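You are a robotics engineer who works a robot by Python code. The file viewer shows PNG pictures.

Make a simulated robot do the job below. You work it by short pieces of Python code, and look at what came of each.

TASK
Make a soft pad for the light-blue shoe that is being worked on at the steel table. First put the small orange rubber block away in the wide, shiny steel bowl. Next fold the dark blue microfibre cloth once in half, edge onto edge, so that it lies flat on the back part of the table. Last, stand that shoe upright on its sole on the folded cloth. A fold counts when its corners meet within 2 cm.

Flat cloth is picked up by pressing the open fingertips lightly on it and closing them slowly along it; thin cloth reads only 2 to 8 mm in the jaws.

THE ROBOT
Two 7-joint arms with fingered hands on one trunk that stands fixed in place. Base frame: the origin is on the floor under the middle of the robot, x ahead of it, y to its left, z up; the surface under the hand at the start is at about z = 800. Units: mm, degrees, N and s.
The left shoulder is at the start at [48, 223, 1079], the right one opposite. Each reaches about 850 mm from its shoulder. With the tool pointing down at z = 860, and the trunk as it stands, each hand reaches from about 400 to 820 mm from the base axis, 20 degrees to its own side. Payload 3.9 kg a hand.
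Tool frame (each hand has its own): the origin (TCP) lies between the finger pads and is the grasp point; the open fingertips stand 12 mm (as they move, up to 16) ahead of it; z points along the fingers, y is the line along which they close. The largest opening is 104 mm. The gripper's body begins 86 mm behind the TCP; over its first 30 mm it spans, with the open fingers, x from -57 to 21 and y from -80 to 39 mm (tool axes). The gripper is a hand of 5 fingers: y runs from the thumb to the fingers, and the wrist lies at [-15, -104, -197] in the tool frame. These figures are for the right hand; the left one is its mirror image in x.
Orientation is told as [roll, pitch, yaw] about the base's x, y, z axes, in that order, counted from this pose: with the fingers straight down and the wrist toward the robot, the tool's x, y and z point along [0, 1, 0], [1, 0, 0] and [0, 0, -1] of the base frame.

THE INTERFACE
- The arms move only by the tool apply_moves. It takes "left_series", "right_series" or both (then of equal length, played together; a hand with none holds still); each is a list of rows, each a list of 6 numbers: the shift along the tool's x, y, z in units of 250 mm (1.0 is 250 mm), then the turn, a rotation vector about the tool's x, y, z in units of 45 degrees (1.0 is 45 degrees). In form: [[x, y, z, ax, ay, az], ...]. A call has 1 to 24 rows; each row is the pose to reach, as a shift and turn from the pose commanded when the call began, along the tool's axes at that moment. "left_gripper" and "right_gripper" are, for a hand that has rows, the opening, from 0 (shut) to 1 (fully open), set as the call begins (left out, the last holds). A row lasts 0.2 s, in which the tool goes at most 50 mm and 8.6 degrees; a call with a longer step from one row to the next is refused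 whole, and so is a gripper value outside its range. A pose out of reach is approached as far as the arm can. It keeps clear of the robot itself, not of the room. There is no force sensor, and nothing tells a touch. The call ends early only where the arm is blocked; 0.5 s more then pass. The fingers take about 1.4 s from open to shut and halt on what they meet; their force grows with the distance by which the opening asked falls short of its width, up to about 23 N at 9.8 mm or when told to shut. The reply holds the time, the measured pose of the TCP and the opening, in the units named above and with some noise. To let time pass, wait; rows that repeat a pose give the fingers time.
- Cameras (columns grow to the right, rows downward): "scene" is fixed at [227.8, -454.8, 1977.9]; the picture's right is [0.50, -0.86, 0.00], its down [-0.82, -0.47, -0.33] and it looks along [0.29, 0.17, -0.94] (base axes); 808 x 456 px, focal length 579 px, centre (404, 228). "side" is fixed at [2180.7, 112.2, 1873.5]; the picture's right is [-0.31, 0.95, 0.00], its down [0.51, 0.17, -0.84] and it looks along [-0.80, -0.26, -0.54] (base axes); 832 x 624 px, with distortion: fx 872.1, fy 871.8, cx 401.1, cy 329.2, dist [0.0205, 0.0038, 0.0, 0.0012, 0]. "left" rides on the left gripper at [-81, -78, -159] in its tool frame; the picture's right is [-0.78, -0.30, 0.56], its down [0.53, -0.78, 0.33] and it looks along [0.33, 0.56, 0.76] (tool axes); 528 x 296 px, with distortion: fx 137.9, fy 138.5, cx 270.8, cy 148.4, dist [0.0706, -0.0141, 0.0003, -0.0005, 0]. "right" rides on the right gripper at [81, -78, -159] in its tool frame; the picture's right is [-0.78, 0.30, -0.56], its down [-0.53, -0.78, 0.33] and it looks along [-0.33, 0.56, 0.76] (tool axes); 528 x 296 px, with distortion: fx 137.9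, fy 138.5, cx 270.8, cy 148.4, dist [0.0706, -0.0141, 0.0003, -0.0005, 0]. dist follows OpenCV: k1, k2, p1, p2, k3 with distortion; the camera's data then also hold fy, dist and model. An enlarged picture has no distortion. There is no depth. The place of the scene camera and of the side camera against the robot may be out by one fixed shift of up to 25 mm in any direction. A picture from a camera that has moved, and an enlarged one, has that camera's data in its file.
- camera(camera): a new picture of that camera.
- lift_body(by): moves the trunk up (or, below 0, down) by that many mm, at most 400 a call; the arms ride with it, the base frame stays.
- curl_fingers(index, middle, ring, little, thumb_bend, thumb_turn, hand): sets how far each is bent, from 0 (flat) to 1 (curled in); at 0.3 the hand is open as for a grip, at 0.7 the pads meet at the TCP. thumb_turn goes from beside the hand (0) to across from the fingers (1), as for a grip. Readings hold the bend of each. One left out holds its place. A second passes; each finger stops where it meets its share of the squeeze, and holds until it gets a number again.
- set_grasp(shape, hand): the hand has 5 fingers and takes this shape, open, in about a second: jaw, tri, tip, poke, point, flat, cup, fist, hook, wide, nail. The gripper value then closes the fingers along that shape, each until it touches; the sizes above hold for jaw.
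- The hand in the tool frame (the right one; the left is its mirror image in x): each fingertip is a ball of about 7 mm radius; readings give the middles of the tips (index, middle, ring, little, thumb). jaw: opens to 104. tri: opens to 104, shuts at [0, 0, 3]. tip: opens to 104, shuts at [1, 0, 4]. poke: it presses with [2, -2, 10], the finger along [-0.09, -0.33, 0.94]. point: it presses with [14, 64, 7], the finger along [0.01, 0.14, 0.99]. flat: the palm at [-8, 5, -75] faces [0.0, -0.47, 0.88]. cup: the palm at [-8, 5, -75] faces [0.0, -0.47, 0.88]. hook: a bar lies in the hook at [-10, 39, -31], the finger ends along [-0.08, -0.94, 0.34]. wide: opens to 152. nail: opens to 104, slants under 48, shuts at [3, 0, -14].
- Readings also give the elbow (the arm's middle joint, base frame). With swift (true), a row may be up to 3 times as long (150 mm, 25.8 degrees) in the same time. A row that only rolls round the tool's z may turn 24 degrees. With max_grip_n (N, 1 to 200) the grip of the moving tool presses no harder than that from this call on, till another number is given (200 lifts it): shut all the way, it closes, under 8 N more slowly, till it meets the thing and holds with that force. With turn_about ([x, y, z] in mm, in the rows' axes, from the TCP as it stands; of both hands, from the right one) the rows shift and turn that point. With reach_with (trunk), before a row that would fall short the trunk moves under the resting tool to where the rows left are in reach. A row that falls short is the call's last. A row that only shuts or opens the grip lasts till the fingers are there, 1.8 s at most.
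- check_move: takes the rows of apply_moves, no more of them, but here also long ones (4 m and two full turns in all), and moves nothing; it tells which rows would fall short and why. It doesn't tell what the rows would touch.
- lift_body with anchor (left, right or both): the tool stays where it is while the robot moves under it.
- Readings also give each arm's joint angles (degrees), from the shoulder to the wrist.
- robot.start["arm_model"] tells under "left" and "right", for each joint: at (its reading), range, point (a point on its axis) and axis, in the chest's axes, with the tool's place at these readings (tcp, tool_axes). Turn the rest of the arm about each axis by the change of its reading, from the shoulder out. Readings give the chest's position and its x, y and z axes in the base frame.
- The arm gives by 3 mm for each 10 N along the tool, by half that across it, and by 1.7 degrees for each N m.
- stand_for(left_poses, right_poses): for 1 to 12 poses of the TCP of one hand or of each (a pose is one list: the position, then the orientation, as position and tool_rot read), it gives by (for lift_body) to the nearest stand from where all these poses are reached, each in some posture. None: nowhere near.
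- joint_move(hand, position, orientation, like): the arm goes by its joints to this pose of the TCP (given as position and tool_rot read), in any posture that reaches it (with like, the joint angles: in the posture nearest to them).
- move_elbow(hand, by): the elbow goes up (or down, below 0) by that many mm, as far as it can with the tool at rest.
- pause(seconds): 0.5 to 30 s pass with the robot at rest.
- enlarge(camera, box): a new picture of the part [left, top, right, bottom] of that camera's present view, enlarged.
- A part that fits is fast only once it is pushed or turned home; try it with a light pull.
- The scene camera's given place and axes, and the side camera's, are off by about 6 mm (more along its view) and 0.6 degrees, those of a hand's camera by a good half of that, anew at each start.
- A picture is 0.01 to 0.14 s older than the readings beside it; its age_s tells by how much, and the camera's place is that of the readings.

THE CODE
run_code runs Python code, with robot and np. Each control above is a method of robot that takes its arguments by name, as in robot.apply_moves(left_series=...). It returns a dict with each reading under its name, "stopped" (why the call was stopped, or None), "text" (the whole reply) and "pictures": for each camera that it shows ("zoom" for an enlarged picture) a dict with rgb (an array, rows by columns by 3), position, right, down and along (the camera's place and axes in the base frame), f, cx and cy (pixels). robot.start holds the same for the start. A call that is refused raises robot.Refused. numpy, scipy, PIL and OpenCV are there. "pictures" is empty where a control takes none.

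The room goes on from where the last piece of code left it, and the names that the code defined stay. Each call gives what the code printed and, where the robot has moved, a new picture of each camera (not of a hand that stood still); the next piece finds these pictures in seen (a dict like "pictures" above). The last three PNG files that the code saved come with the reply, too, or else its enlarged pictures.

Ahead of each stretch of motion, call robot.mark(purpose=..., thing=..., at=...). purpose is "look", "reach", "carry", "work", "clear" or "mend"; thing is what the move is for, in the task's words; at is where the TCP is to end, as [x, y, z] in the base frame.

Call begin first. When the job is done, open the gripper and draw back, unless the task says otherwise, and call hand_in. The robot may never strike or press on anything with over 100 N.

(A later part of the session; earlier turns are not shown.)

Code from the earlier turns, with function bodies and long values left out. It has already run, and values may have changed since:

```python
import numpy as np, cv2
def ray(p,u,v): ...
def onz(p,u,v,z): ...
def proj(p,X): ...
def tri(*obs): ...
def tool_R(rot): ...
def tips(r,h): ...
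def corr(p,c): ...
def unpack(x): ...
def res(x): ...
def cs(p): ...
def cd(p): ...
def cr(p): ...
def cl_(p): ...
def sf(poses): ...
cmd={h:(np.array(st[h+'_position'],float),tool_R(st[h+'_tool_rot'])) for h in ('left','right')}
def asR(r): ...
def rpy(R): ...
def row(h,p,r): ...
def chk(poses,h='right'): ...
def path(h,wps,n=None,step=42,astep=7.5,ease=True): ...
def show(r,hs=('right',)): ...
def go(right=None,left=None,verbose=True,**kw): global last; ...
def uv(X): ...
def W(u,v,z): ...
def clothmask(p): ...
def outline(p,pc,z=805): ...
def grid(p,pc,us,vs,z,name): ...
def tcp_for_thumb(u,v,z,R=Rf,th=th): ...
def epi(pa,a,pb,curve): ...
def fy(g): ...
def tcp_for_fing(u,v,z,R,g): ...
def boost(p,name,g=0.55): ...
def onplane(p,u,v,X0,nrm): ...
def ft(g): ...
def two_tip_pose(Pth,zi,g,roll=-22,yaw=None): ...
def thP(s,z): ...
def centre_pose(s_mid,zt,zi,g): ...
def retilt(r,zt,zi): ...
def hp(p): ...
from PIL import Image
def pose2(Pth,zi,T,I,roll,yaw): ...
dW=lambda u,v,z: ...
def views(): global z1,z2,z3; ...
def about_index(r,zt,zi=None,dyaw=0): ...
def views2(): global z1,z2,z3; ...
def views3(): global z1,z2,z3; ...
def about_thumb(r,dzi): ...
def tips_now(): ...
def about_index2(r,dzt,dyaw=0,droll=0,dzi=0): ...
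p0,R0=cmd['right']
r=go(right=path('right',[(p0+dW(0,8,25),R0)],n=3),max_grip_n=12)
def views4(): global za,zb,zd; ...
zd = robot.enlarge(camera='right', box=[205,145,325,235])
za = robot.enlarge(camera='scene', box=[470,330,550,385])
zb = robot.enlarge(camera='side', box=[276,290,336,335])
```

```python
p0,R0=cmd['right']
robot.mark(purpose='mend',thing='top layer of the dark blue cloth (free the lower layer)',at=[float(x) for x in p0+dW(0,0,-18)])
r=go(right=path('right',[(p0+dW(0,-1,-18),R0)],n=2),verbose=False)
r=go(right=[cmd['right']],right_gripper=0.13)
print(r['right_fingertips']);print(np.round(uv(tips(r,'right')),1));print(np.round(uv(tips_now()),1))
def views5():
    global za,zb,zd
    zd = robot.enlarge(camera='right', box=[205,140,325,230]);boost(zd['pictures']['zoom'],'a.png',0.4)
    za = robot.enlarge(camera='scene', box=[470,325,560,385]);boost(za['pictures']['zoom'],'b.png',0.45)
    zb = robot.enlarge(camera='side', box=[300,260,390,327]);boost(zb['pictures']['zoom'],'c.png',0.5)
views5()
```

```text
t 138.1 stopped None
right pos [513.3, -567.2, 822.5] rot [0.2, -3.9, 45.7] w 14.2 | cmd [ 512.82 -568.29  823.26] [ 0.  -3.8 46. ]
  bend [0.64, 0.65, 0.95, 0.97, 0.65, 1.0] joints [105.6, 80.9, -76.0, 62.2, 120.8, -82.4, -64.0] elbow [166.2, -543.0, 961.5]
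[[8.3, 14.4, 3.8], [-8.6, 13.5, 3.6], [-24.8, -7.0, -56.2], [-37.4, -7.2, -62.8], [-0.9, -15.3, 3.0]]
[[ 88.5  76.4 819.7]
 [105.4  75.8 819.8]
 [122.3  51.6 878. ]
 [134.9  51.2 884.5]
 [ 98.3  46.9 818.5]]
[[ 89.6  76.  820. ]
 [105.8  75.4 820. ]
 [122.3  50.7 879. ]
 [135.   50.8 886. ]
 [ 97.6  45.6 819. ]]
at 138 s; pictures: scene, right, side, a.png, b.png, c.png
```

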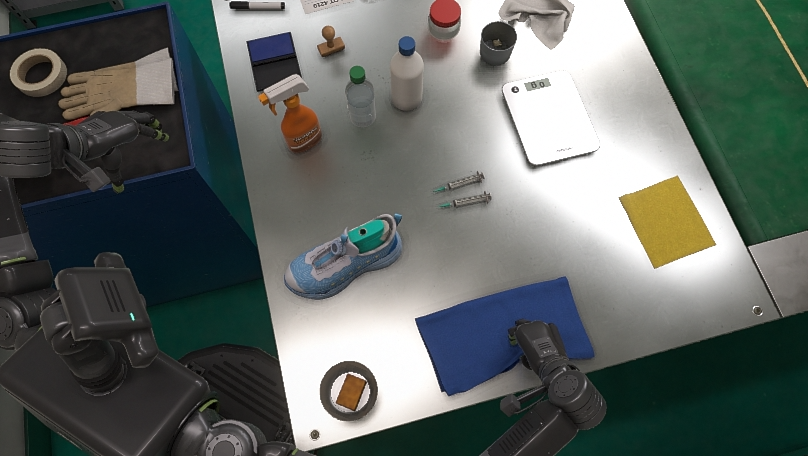

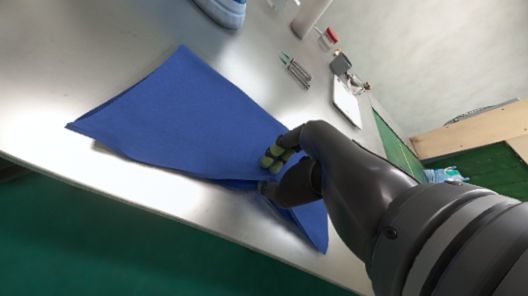

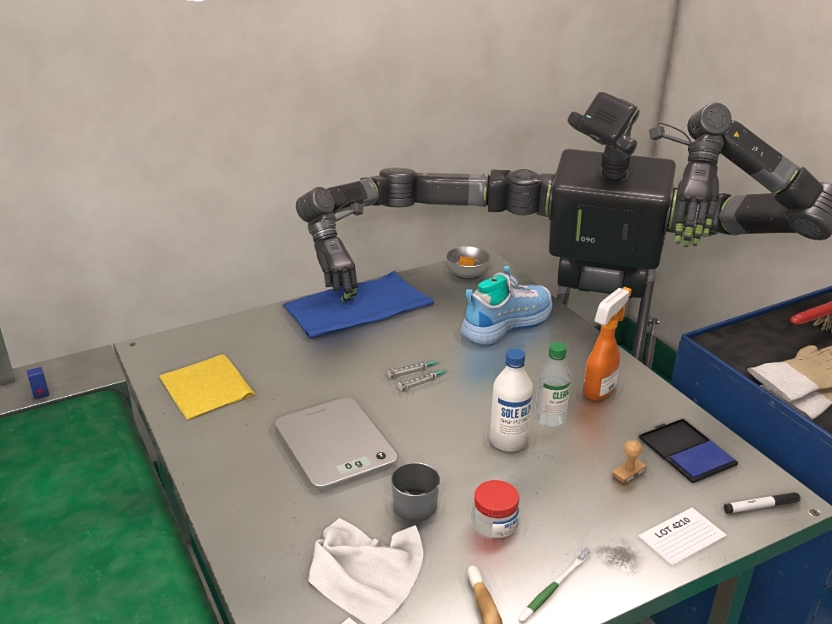

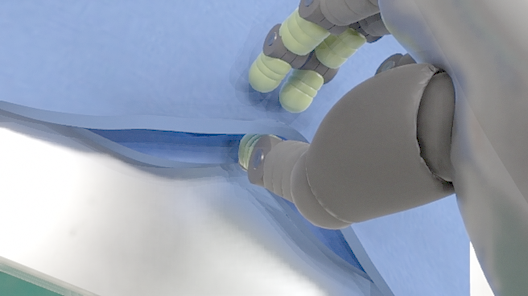

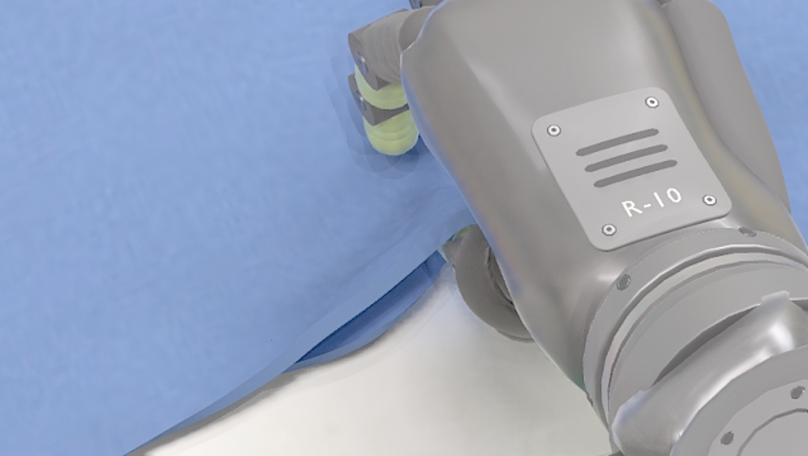

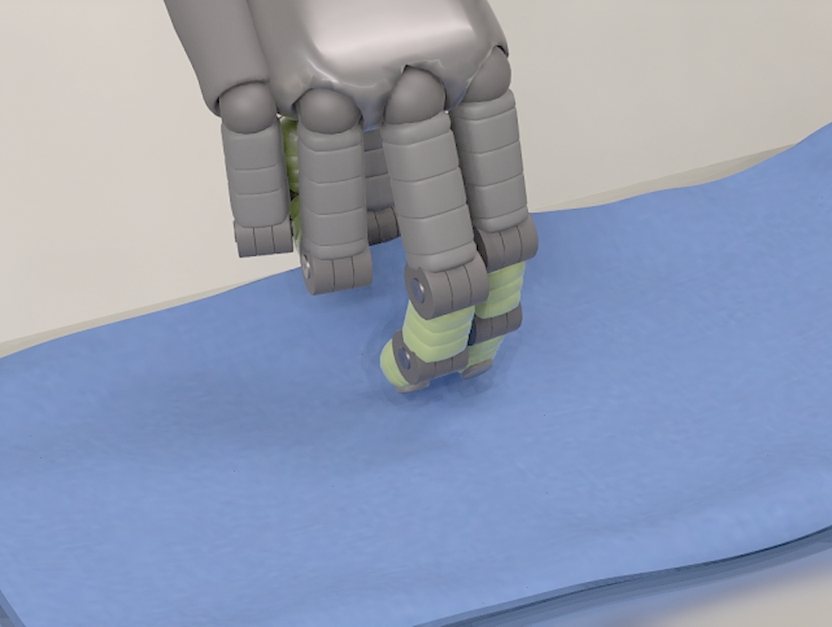

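```python
p0,R0=cmd['right']
r=go(right=path('right',[(p0+dW(0,-17,1.5),R0)],n=3))
print(np.round(uv(tips(r,'right')),1))
views5()
```

```text
t 139.3 stopped None
right pos [500.7, -579.1, 824.0] rot [0.2, -3.9, 45.7] w 14.2 | cmd [ 500.71 -580.22  824.76] [ 0.  -3.8 46. ]
  bend [0.65, 0.65, 0.95, 0.96, 0.65, 1.0] joints [105.3, 82.4, -75.5, 61.7, 121.2, -83.7, -65.5] elbow [156.3, -545.5, 958.2]
[[ 88.8  58.2 820.8]
 [105.   58.5 821.3]
 [122.2  34.  877.9]
 [133.5  33.4 885.5]
 [ 96.8  30.9 820.6]]
at 139 s; pictures: scene, right, side, a.png, b.png, c.png
```

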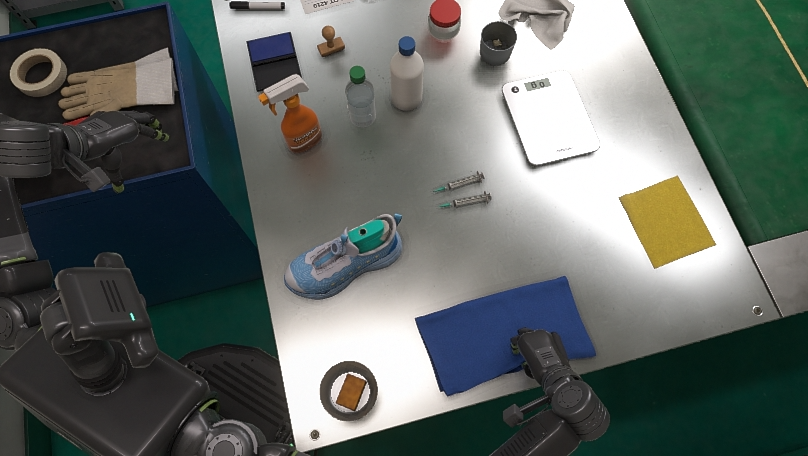

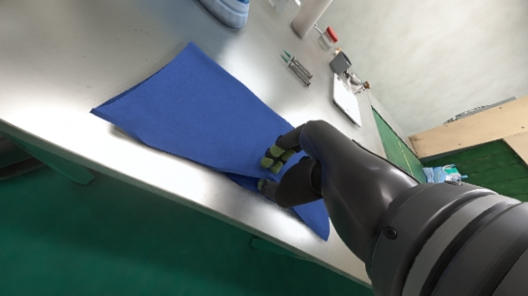

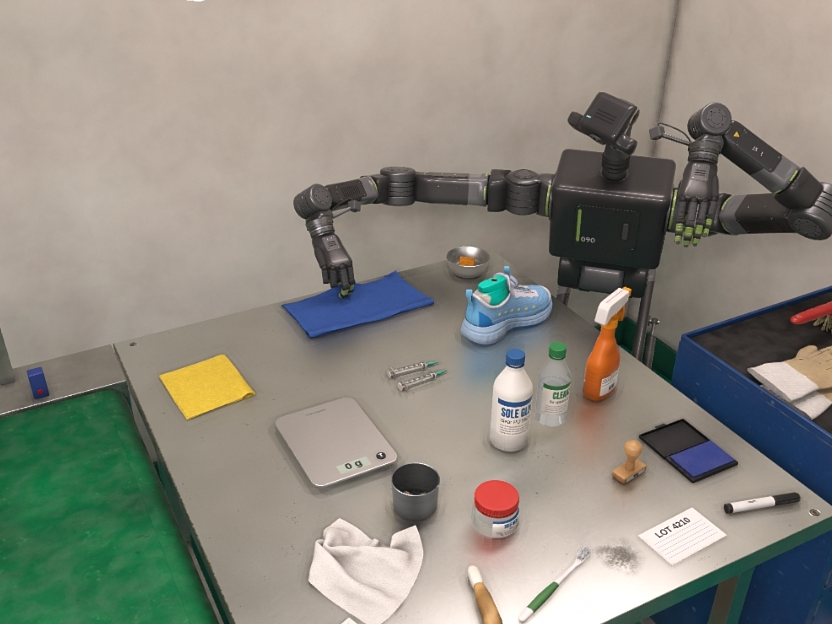

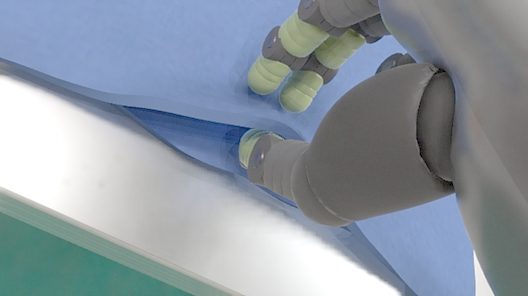

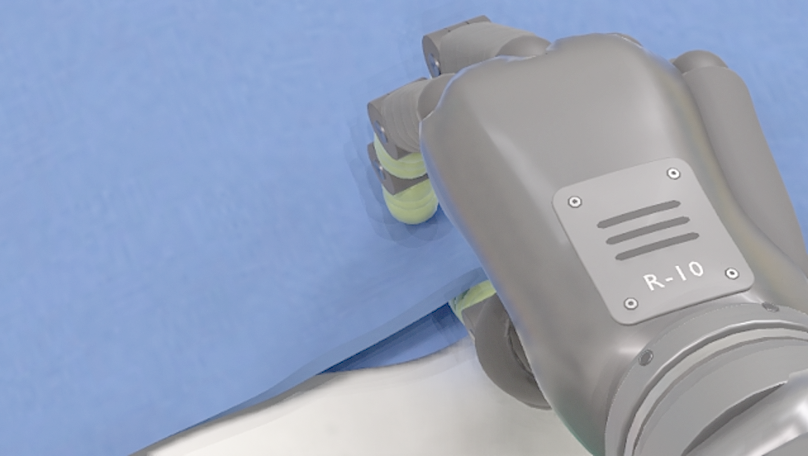

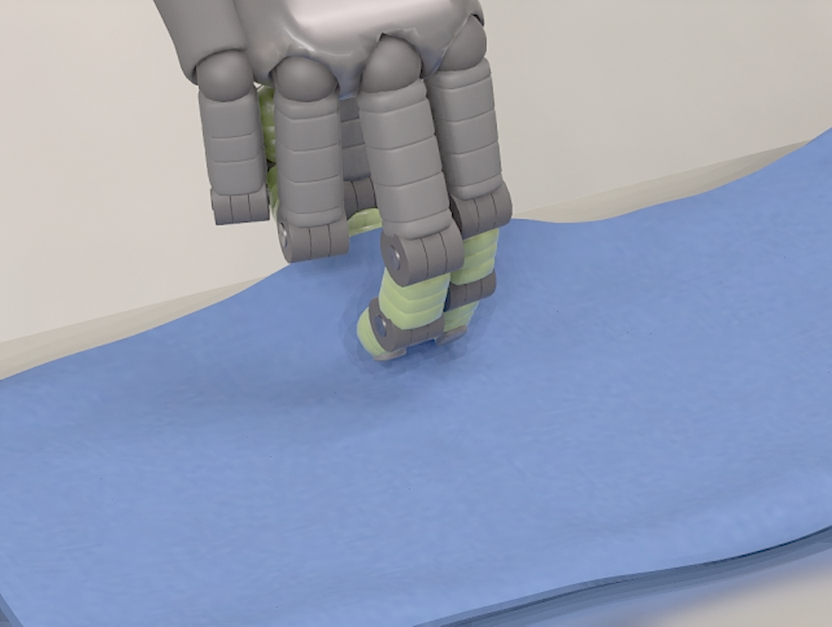

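```python
p0,R0=cmd['right']
r=go(right=[(p0+dW(0,2,-1.5),R0),(p0+dW(0,3,-2),R0),(p0+dW(0,3,-2),R0),(p0+dW(0,3,-2),R0)],right_gripper=0.0,max_grip_n=12)
print(r['right_fingertips']);print(np.round(uv(tips(r,'right')),1));print(np.round(uv(tips_now()),1))
views5()
```

```text
t 141.3 stopped None
right pos [503.1, -576.9, 823.0] rot [0.2, -3.9, 45.7] w 0.2 | cmd [ 502.85 -578.11  822.76] [ 0.  -3.8 46. ]
  bend [0.7, 0.7, 1.0, 1.0, 0.7, 1.0] joints [105.1, 82.1, -75.5, 61.4, 121.2, -83.6, -65.6] elbow [158.5, -546.6, 962.5]
[[8.4, 4.6, 4.4], [-8.0, 5.3, 6.6], [-24.6, -6.5, -61.5], [-35.7, -7.2, -68.0], [-0.8, -9.0, 4.2]]
[[ 88.3  52.6 819. ]
 [104.7  53.8 816.7]
 [121.9  37.7 883.8]
 [133.   36.8 890.2]
 [ 97.8  39.2 818.2]]
[[ 88.3  50.5 819. ]
 [105.3  52.  817. ]
 [122.4  36.6 884. ]
 [133.7  36.7 890. ]
 [ 98.3  37.8 818. ]]
at 141 s; pictures: scene, right, side, a.png, b.png, c.png
```

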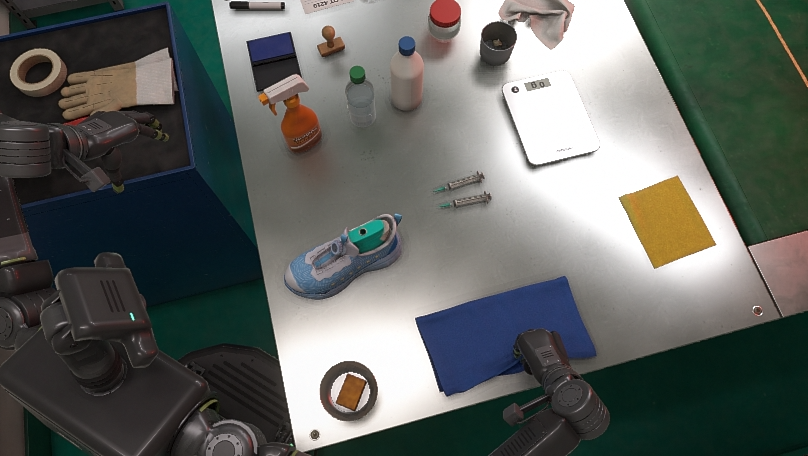

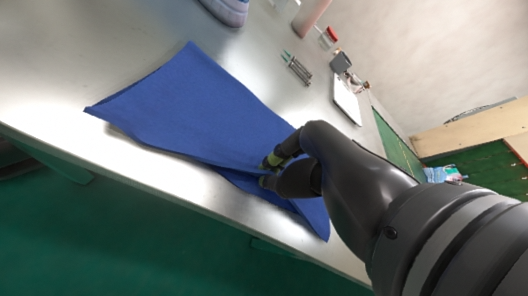

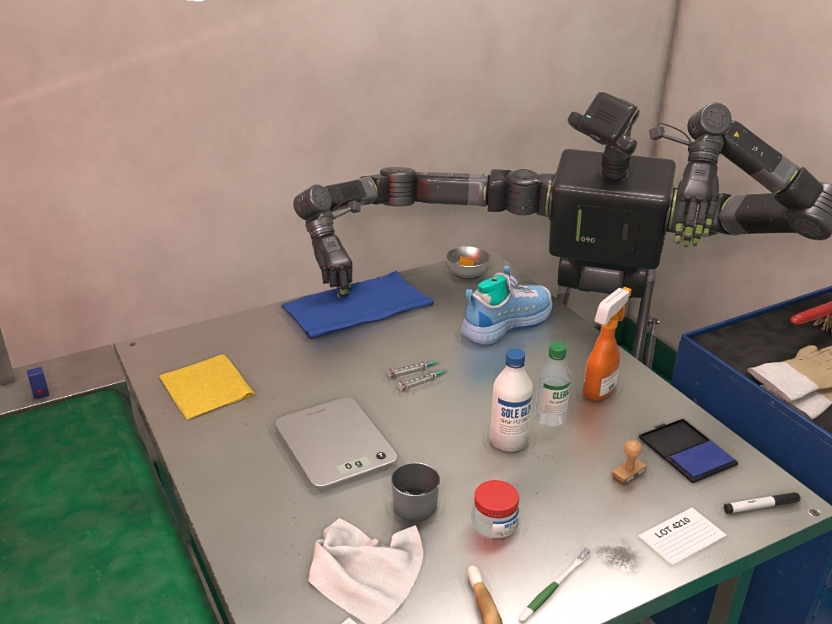

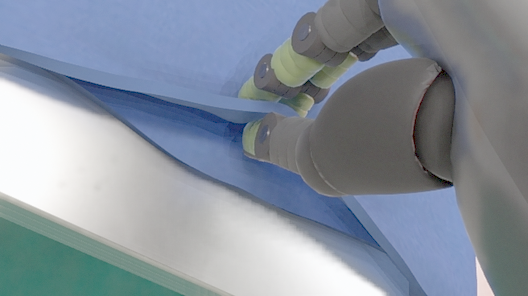

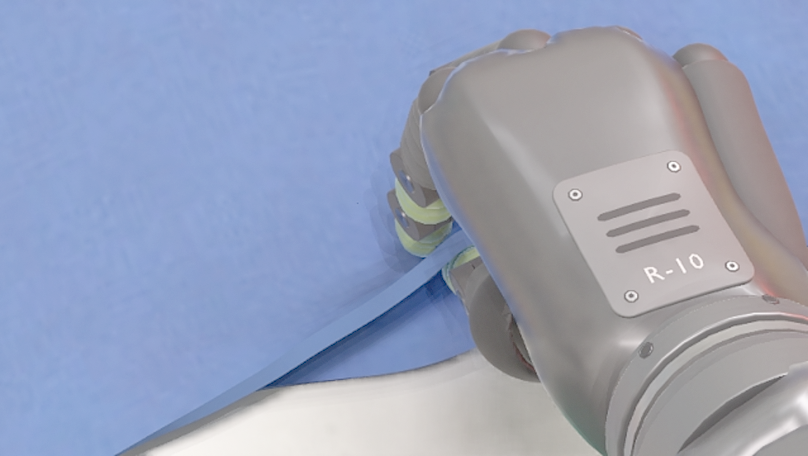

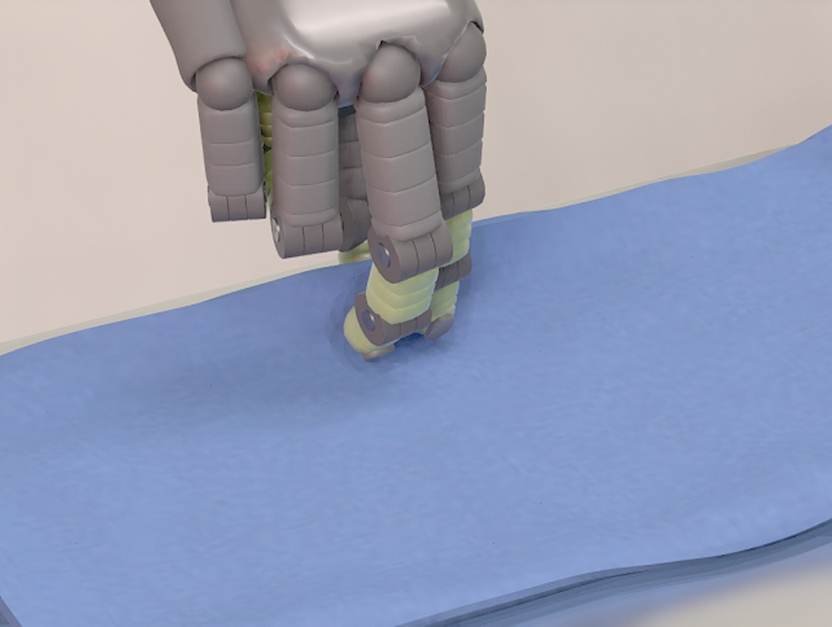

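```python
za = robot.enlarge(camera='scene', box=[390,245,630,405]);boost(za['pictures']['zoom'],'d0.png');base_scene=za['pictures']['zoom']
p0,R0=cmd['right']
tgt=W(94,82,898)
robot.mark(purpose='work',thing='top layer of the dark blue cloth (lay it again, edge onto edge)',at=[float(x) for x in tgt])
ps=path('right',[(W(96,57,862),R0),(tgt,R0)],step=16)
t=chk(ps);print(len(ps),t[:60]);assert t.startswith('every')
r=go(right=ps)
views4()
```

```text
6 every row is in reach
right fingertips at the last pose, as 
t 143.0 stopped None
right pos [526.5, -551.4, 898.8] rot [0.2, -3.9, 45.7] w 0.2 | cmd [ 525.42 -550.92  898.  ] [ 0.  -3.8 46. ]
  bend [0.7, 0.7, 1.0, 1.0, 0.7, 1.0] joints [113.2, 75.5, -71.0, 58.8, 114.1, -91.3, -56.9] elbow [191.2, -536.5, 979.0]
at 143 s; pictures: scene, right, side, a.png, b.png, c.png
```

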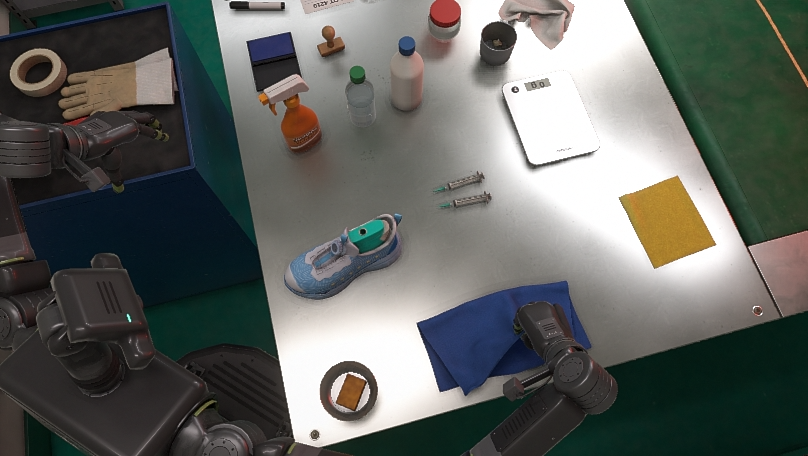

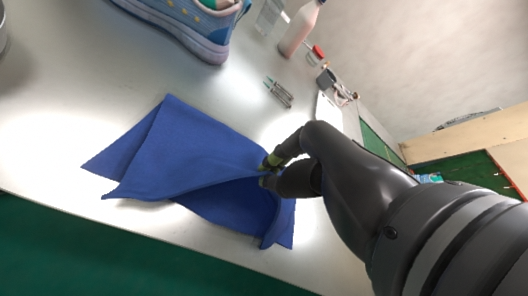

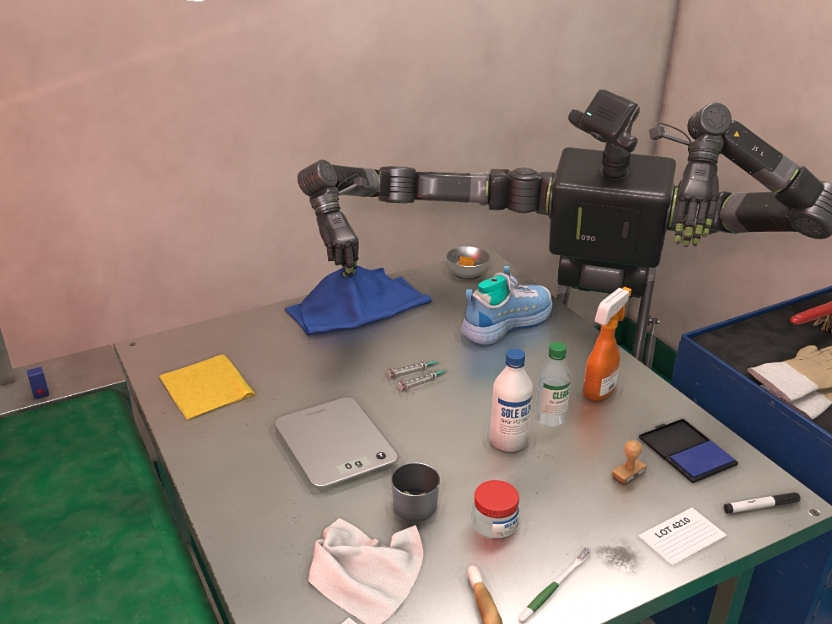

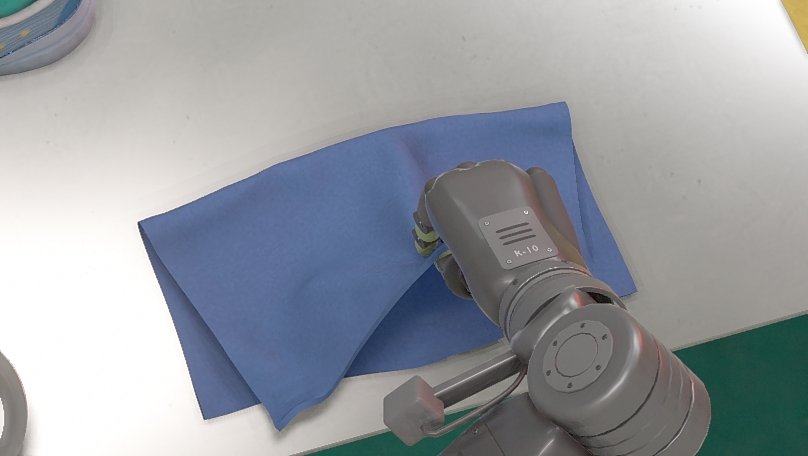

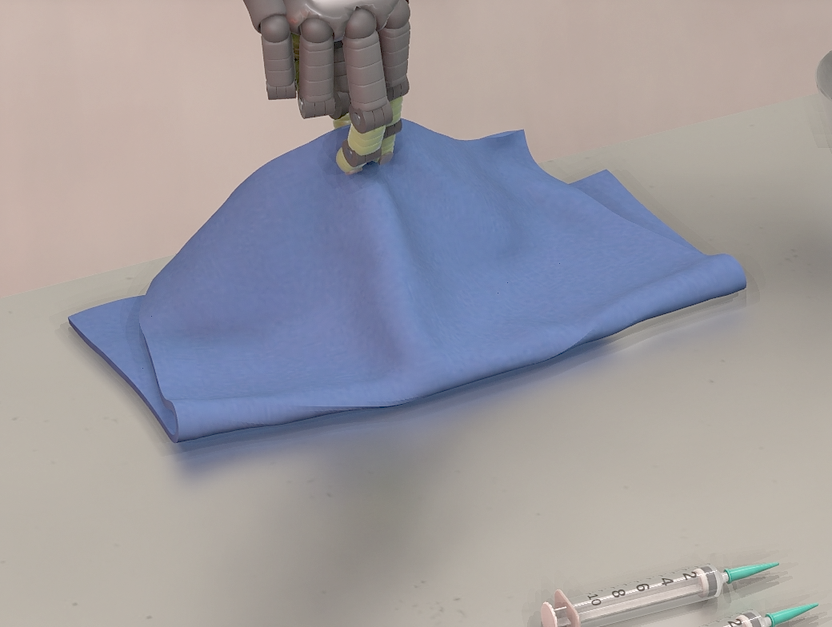

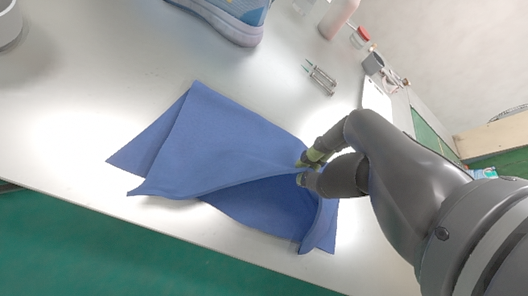

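```python
pa=cs(za['pictures']['zoom'])
def S(a,b,z=803,p=None): return np.ravel(uv(onz(p or pa,a,b,z)))
ln,lf=S(204,419,802),S(637,291,803)
fn,ff=S(138,222,807),S(566,101,807)
print('lower near',ln.round(1),'lower far',lf.round(1),'fold near',fn.round(1),'fold far',ff.round(1))
print('depth near',np.linalg.norm((fn-ln)[:2]).round(1),'far',np.linalg.norm((ff-lf)[:2]).round(1),'length',np.linalg.norm((lf-ln)[:2]).round(1))
for a,b in [(200,196),(280,163),(380,130),(440,116),(500,110)]: print('fold',S(a,b,807).round(1))
for a,b in [(260,404),(350,376),(420,364),(500,338)]: print('low edge',S(a,b,801).round(1))
from IPython import embed if False else None
```

```text
Traceback (most recent call last):
  File "code111", line 9
    from IPython import embed if False else None
                              ^^
SyntaxError: invalid syntax
at 143 s; pictures: none, as the robot has not moved
```

```python
pa=cs(za['pictures']['zoom'])
def S(a,b,z=803,p=None): return np.ravel(uv(onz(p or pa,a,b,z)))
ln,lf=S(204,419,802),S(637,291,803)
fn,ff=S(138,222,807),S(566,101,807)
print('lower near',ln.round(1),'lower far',lf.round(1),'fold near',fn.round(1),'fold far',ff.round(1))
print('depth near',np.linalg.norm((fn-ln)[:2]).round(1),'far',np.linalg.norm((ff-lf)[:2]).round(1),'length',np.linalg.norm((lf-ln)[:2]).round(1))
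for a,b in [(200,196),(280,163),(380,130),(440,116),(500,110)]: print('fold',S(a,b,807).round(1))
for a,b in [(260,404),(350,376),(420,364),(500,338)]: print('low edge',S(a,b,801).round(1))
Image.open('d0.png').save('a.png')
zb = robot.enlarge(camera='side', box=[280,300,340,345]);boost(zb['pictures']['zoom'],'b.png')
```

```text
lower near [-77.3  19.2 802. ] lower far [240.9  26.6 803. ] fold near [-86.6 160.8 807. ] fold far [238.3 168.3 807. ]
depth near 141.9 far 141.7 length 318.2
fold [-38.9 167.7 807. ]
fold [ 23.3 176.4 807. ]
fold [100.4 181.6 807. ]
fold [145.8 180.6 807. ]
fold [189.5 173.9 807. ]
low edge [-37.2  19.2 801. ]
low edge [ 28.4  21.6 801. ]
low edge [ 77.9  17.2 801. ]
low edge [137.5  20.1 801. ]
at 143 s; pictures: a.png, b.png
```

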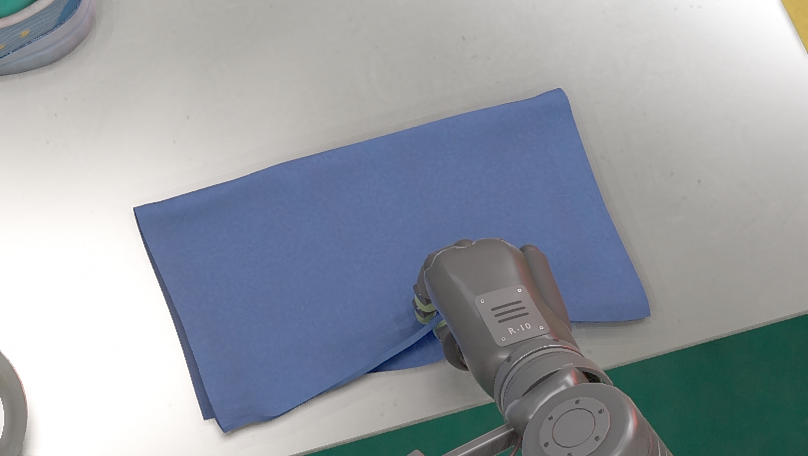

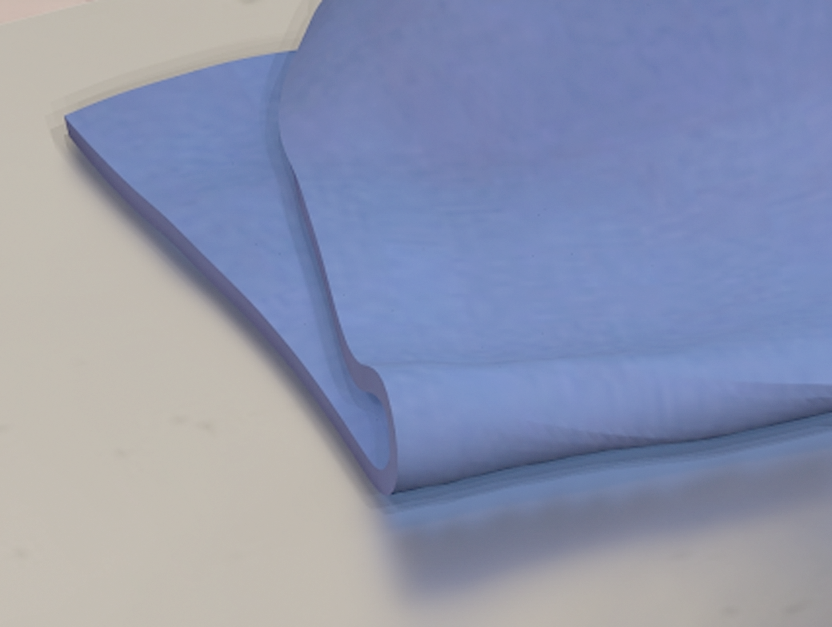

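```python
p0,R0=cmd['right']
tgt=W(92,124,908)
ps=path('right',[(tgt,R0)],step=12)
r=go(right=ps)
def views6():
    global za,zb,zd,pa
    za = robot.enlarge(camera='scene', box=[390,235,640,405]);pa=cs(za['pictures']['zoom'])
    zb = robot.enlarge(camera='side', box=[270,235,450,370])
    zd = robot.enlarge(camera='right', box=[50,60,400,295])
    boost(za['pictures']['zoom'],'a.png'); boost(zb['pictures']['zoom'],'b.png'); boost(zd['pictures']['zoom'],'c.png')
views6()
```

```text
t 144.8 stopped None
right pos [554.5, -520.0, 909.6] rot [0.2, -3.9, 45.8] w 0.2 | cmd [ 553.95 -520.02  908.  ] [ 0.  -3.8 46. ]
  bend [0.7, 0.7, 1.0, 1.0, 0.7, 1.0] joints [113.9, 71.2, -70.3, 59.2, 112.4, -90.0, -52.5] elbow [213.8, -524.8, 983.5]
at 145 s; pictures: scene, right, side, a.png, b.png, c.png
```

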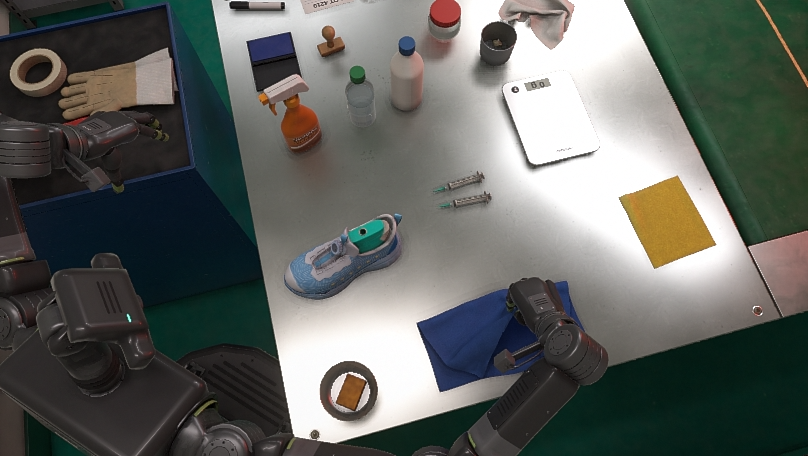

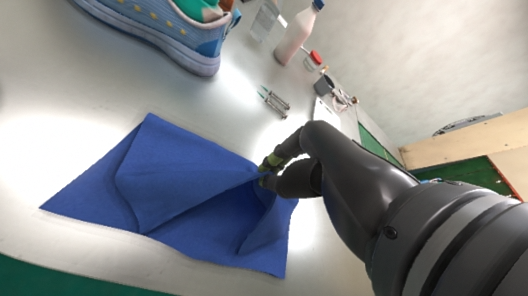

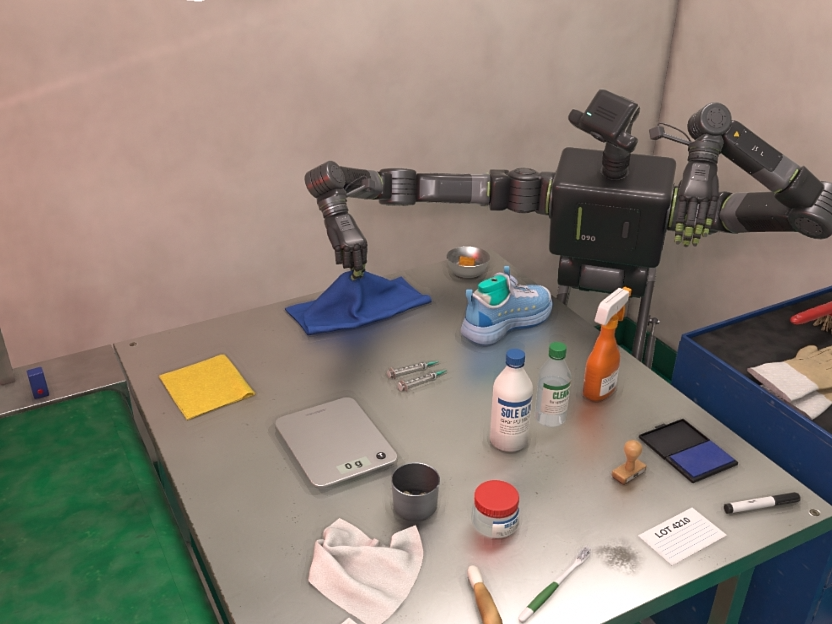

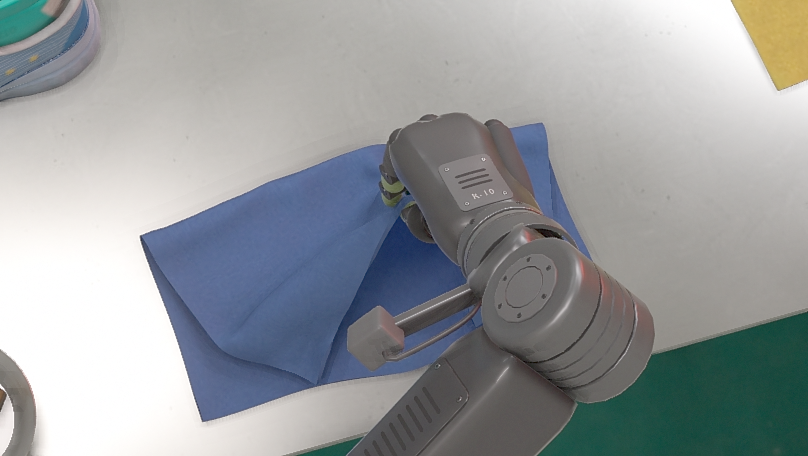

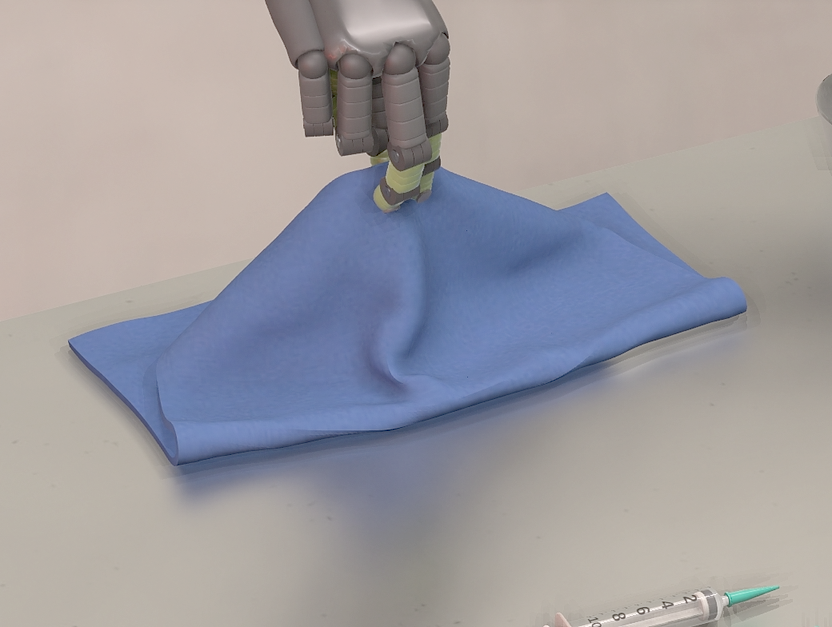

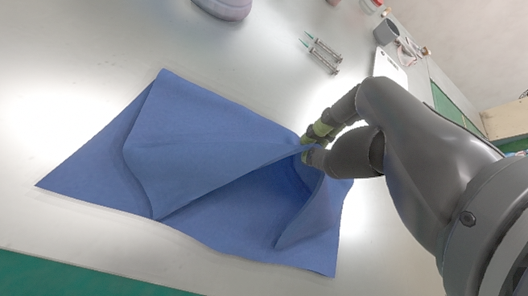

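```python
p0,R0=cmd['right']
tgt=W(93,76,895)
ps=path('right',[(W(92,100,910),R0),(tgt,R0)],step=13)
r=go(right=ps)
views6()
```

```text
t 146.4 stopped None
right pos [520.0, -553.7, 894.5] rot [0.2, -4.0, 45.7] w 0.2 | cmd [ 520.45 -554.41  895.  ] [ 0.  -3.8 46. ]
  bend [0.7, 0.7, 1.0, 1.0, 0.7, 1.0] joints [111.6, 76.4, -69.2, 59.4, 114.0, -91.5, -57.1] elbow [188.4, -538.5, 977.7]
at 146 s; pictures: scene, right, side, a.png, b.png, c.png
```

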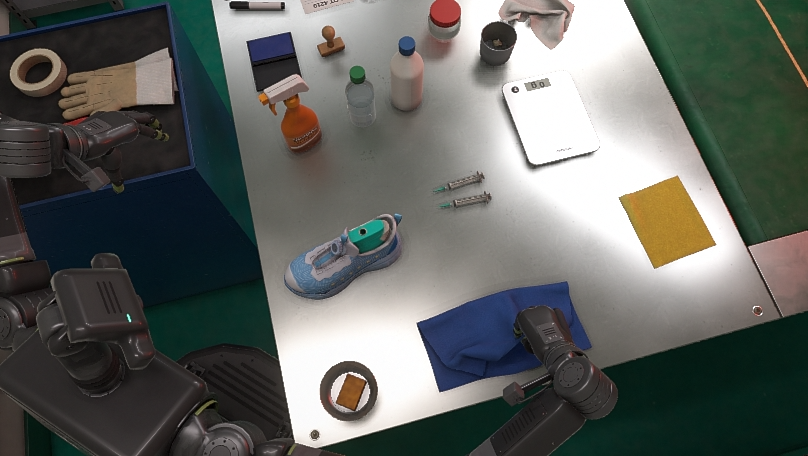

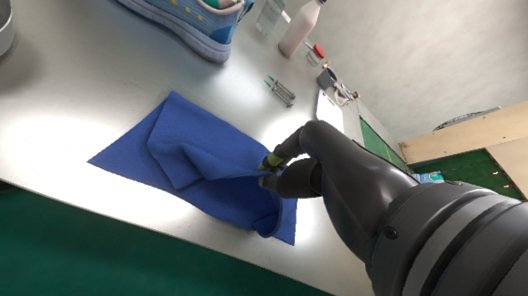

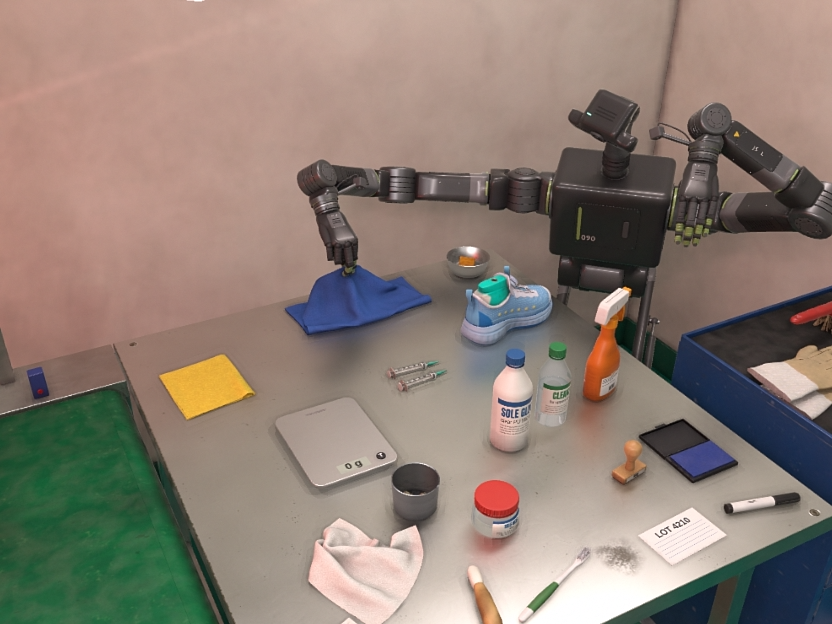

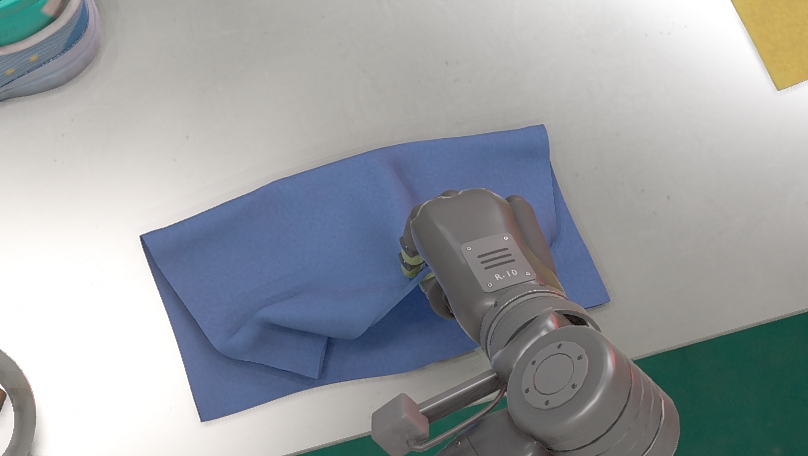

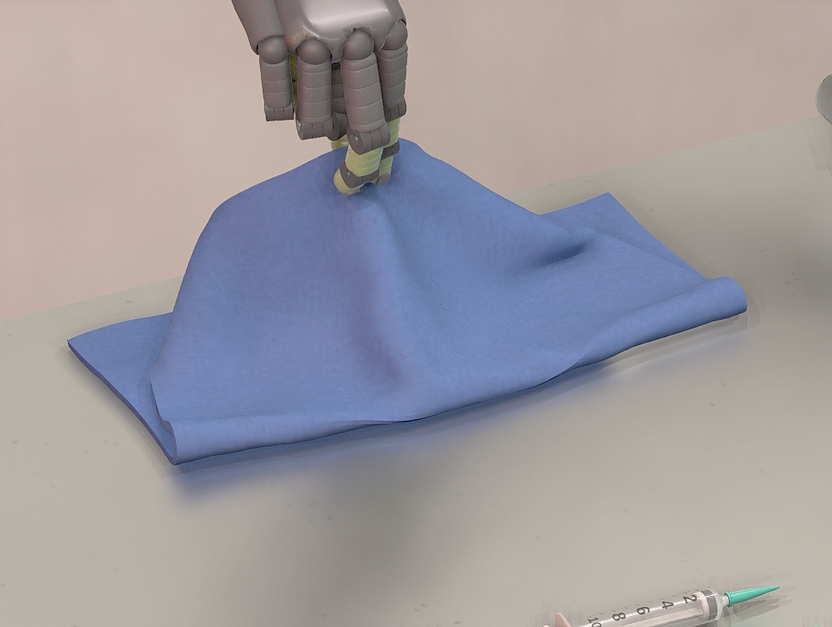

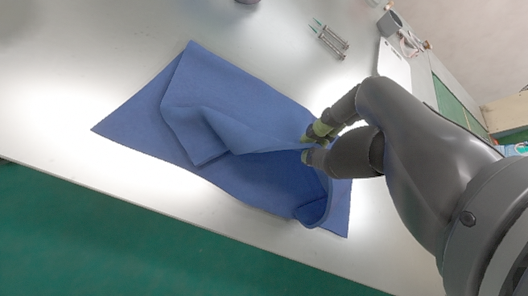

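```python
import linecache
h1 = robot.enlarge(camera='right', box=[215,170,325,260]);boost(h1['pictures']['zoom'],'a.png',0.45)
h2 = robot.enlarge(camera='right', box=[75,80,265,240]);boost(h2['pictures']['zoom'],'b.png',0.5)
s1 = robot.enlarge(camera='scene', box=[410,310,530,400]);boost(s1['pictures']['zoom'],'c.png',0.5)
```

```text
at 146 s; pictures: a.png, b.png, c.png
```

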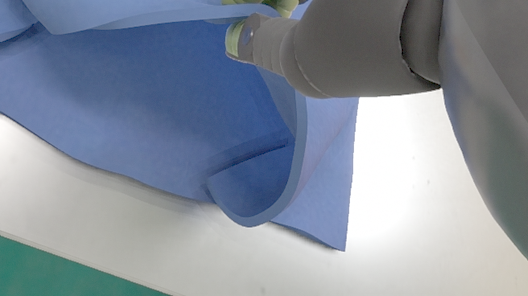

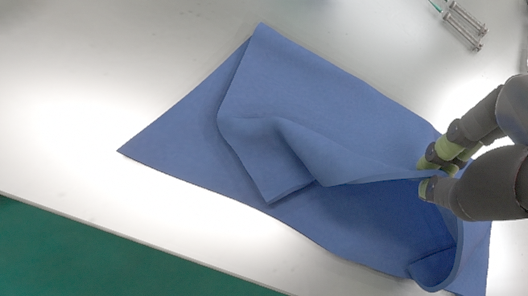

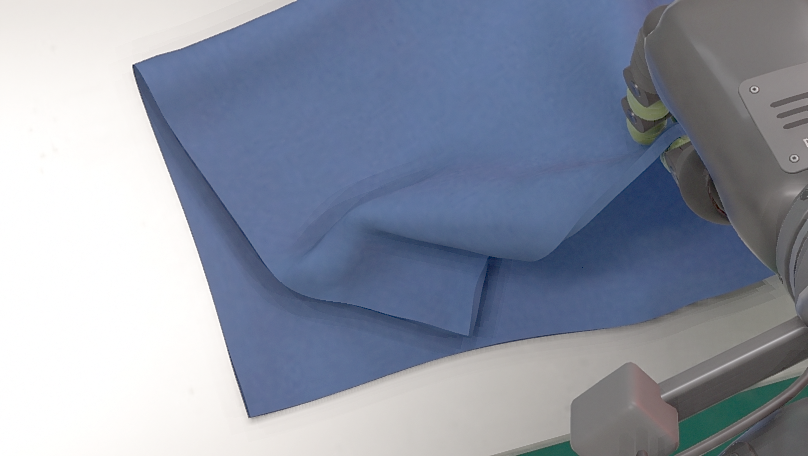

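```python
P1=cs(s1['pictures']['zoom']);H2=cr(h2['pictures']['zoom']);H1=cr(h1['pictures']['zoom'])
for n,a,b in [('near corner',(470,335),(267,204)),('lower near corner',(249,416),(117,151)),('fold near',(134,65),(262,23)),('bulge tip',(540,261),(325,186)),('kink',(282,285),(218,120))]:
    X,e=tri((P1,*a),(H2,*b));print(n,np.round(uv(X),1),np.round(e,1))
for n,b in [('far corner',(207,180)),('far side edge',(250,158)),('far side edge',(288,140)),('lower far corner',(345,250))]:
    print(n,np.round(uv(onz(H1,*b,804)),1))
```

```text
near corner [[ 11.5  25.1 807.7]] [1.9 1.9]
lower near corner [[-78.9  17.1 807.7]] [1.8 1.8]
fold near [[-87.3 159.5 811.6]] [0.7 0.7]
bulge tip [[ 37.7  42.7 850. ]] [2. 2.]
kink [[-53.3  62.3 807.8]] [0.9 0.9]
far corner [[142.9  25.7 804. ]]
far side edge [[164.   44.5 804. ]]
far side edge [[185.8  62.9 804. ]]
lower far corner [[242.   22.9 804. ]]
at 146 s; pictures: none, as the robot has not moved
```

```python
p0,R0=cmd['right']
tgt=W(90,128,858)
robot.mark(purpose='mend',thing='top layer of the dark blue cloth (set the middle down, corners uncovered)',at=[float(x) for x in tgt])
ps=path('right',[(W(91,112,902),R0),(tgt,R0)],step=15)
r=go(right=ps)
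views6()
```

```text
t 148.3 stopped None
right pos [555.9, -515.2, 857.0] rot [0.3, -3.8, 45.8] w 0.2 | cmd [ 555.39 -515.79  858.  ] [ 0.  -3.8 46. ]
  bend [0.7, 0.7, 1.0, 1.0, 0.7, 1.0] joints [107.6, 74.2, -72.9, 64.1, 115.9, -82.1, -54.5] elbow [199.2, -531.4, 968.8]
at 148 s; pictures: scene, right, side, a.png, b.png, c.png
```

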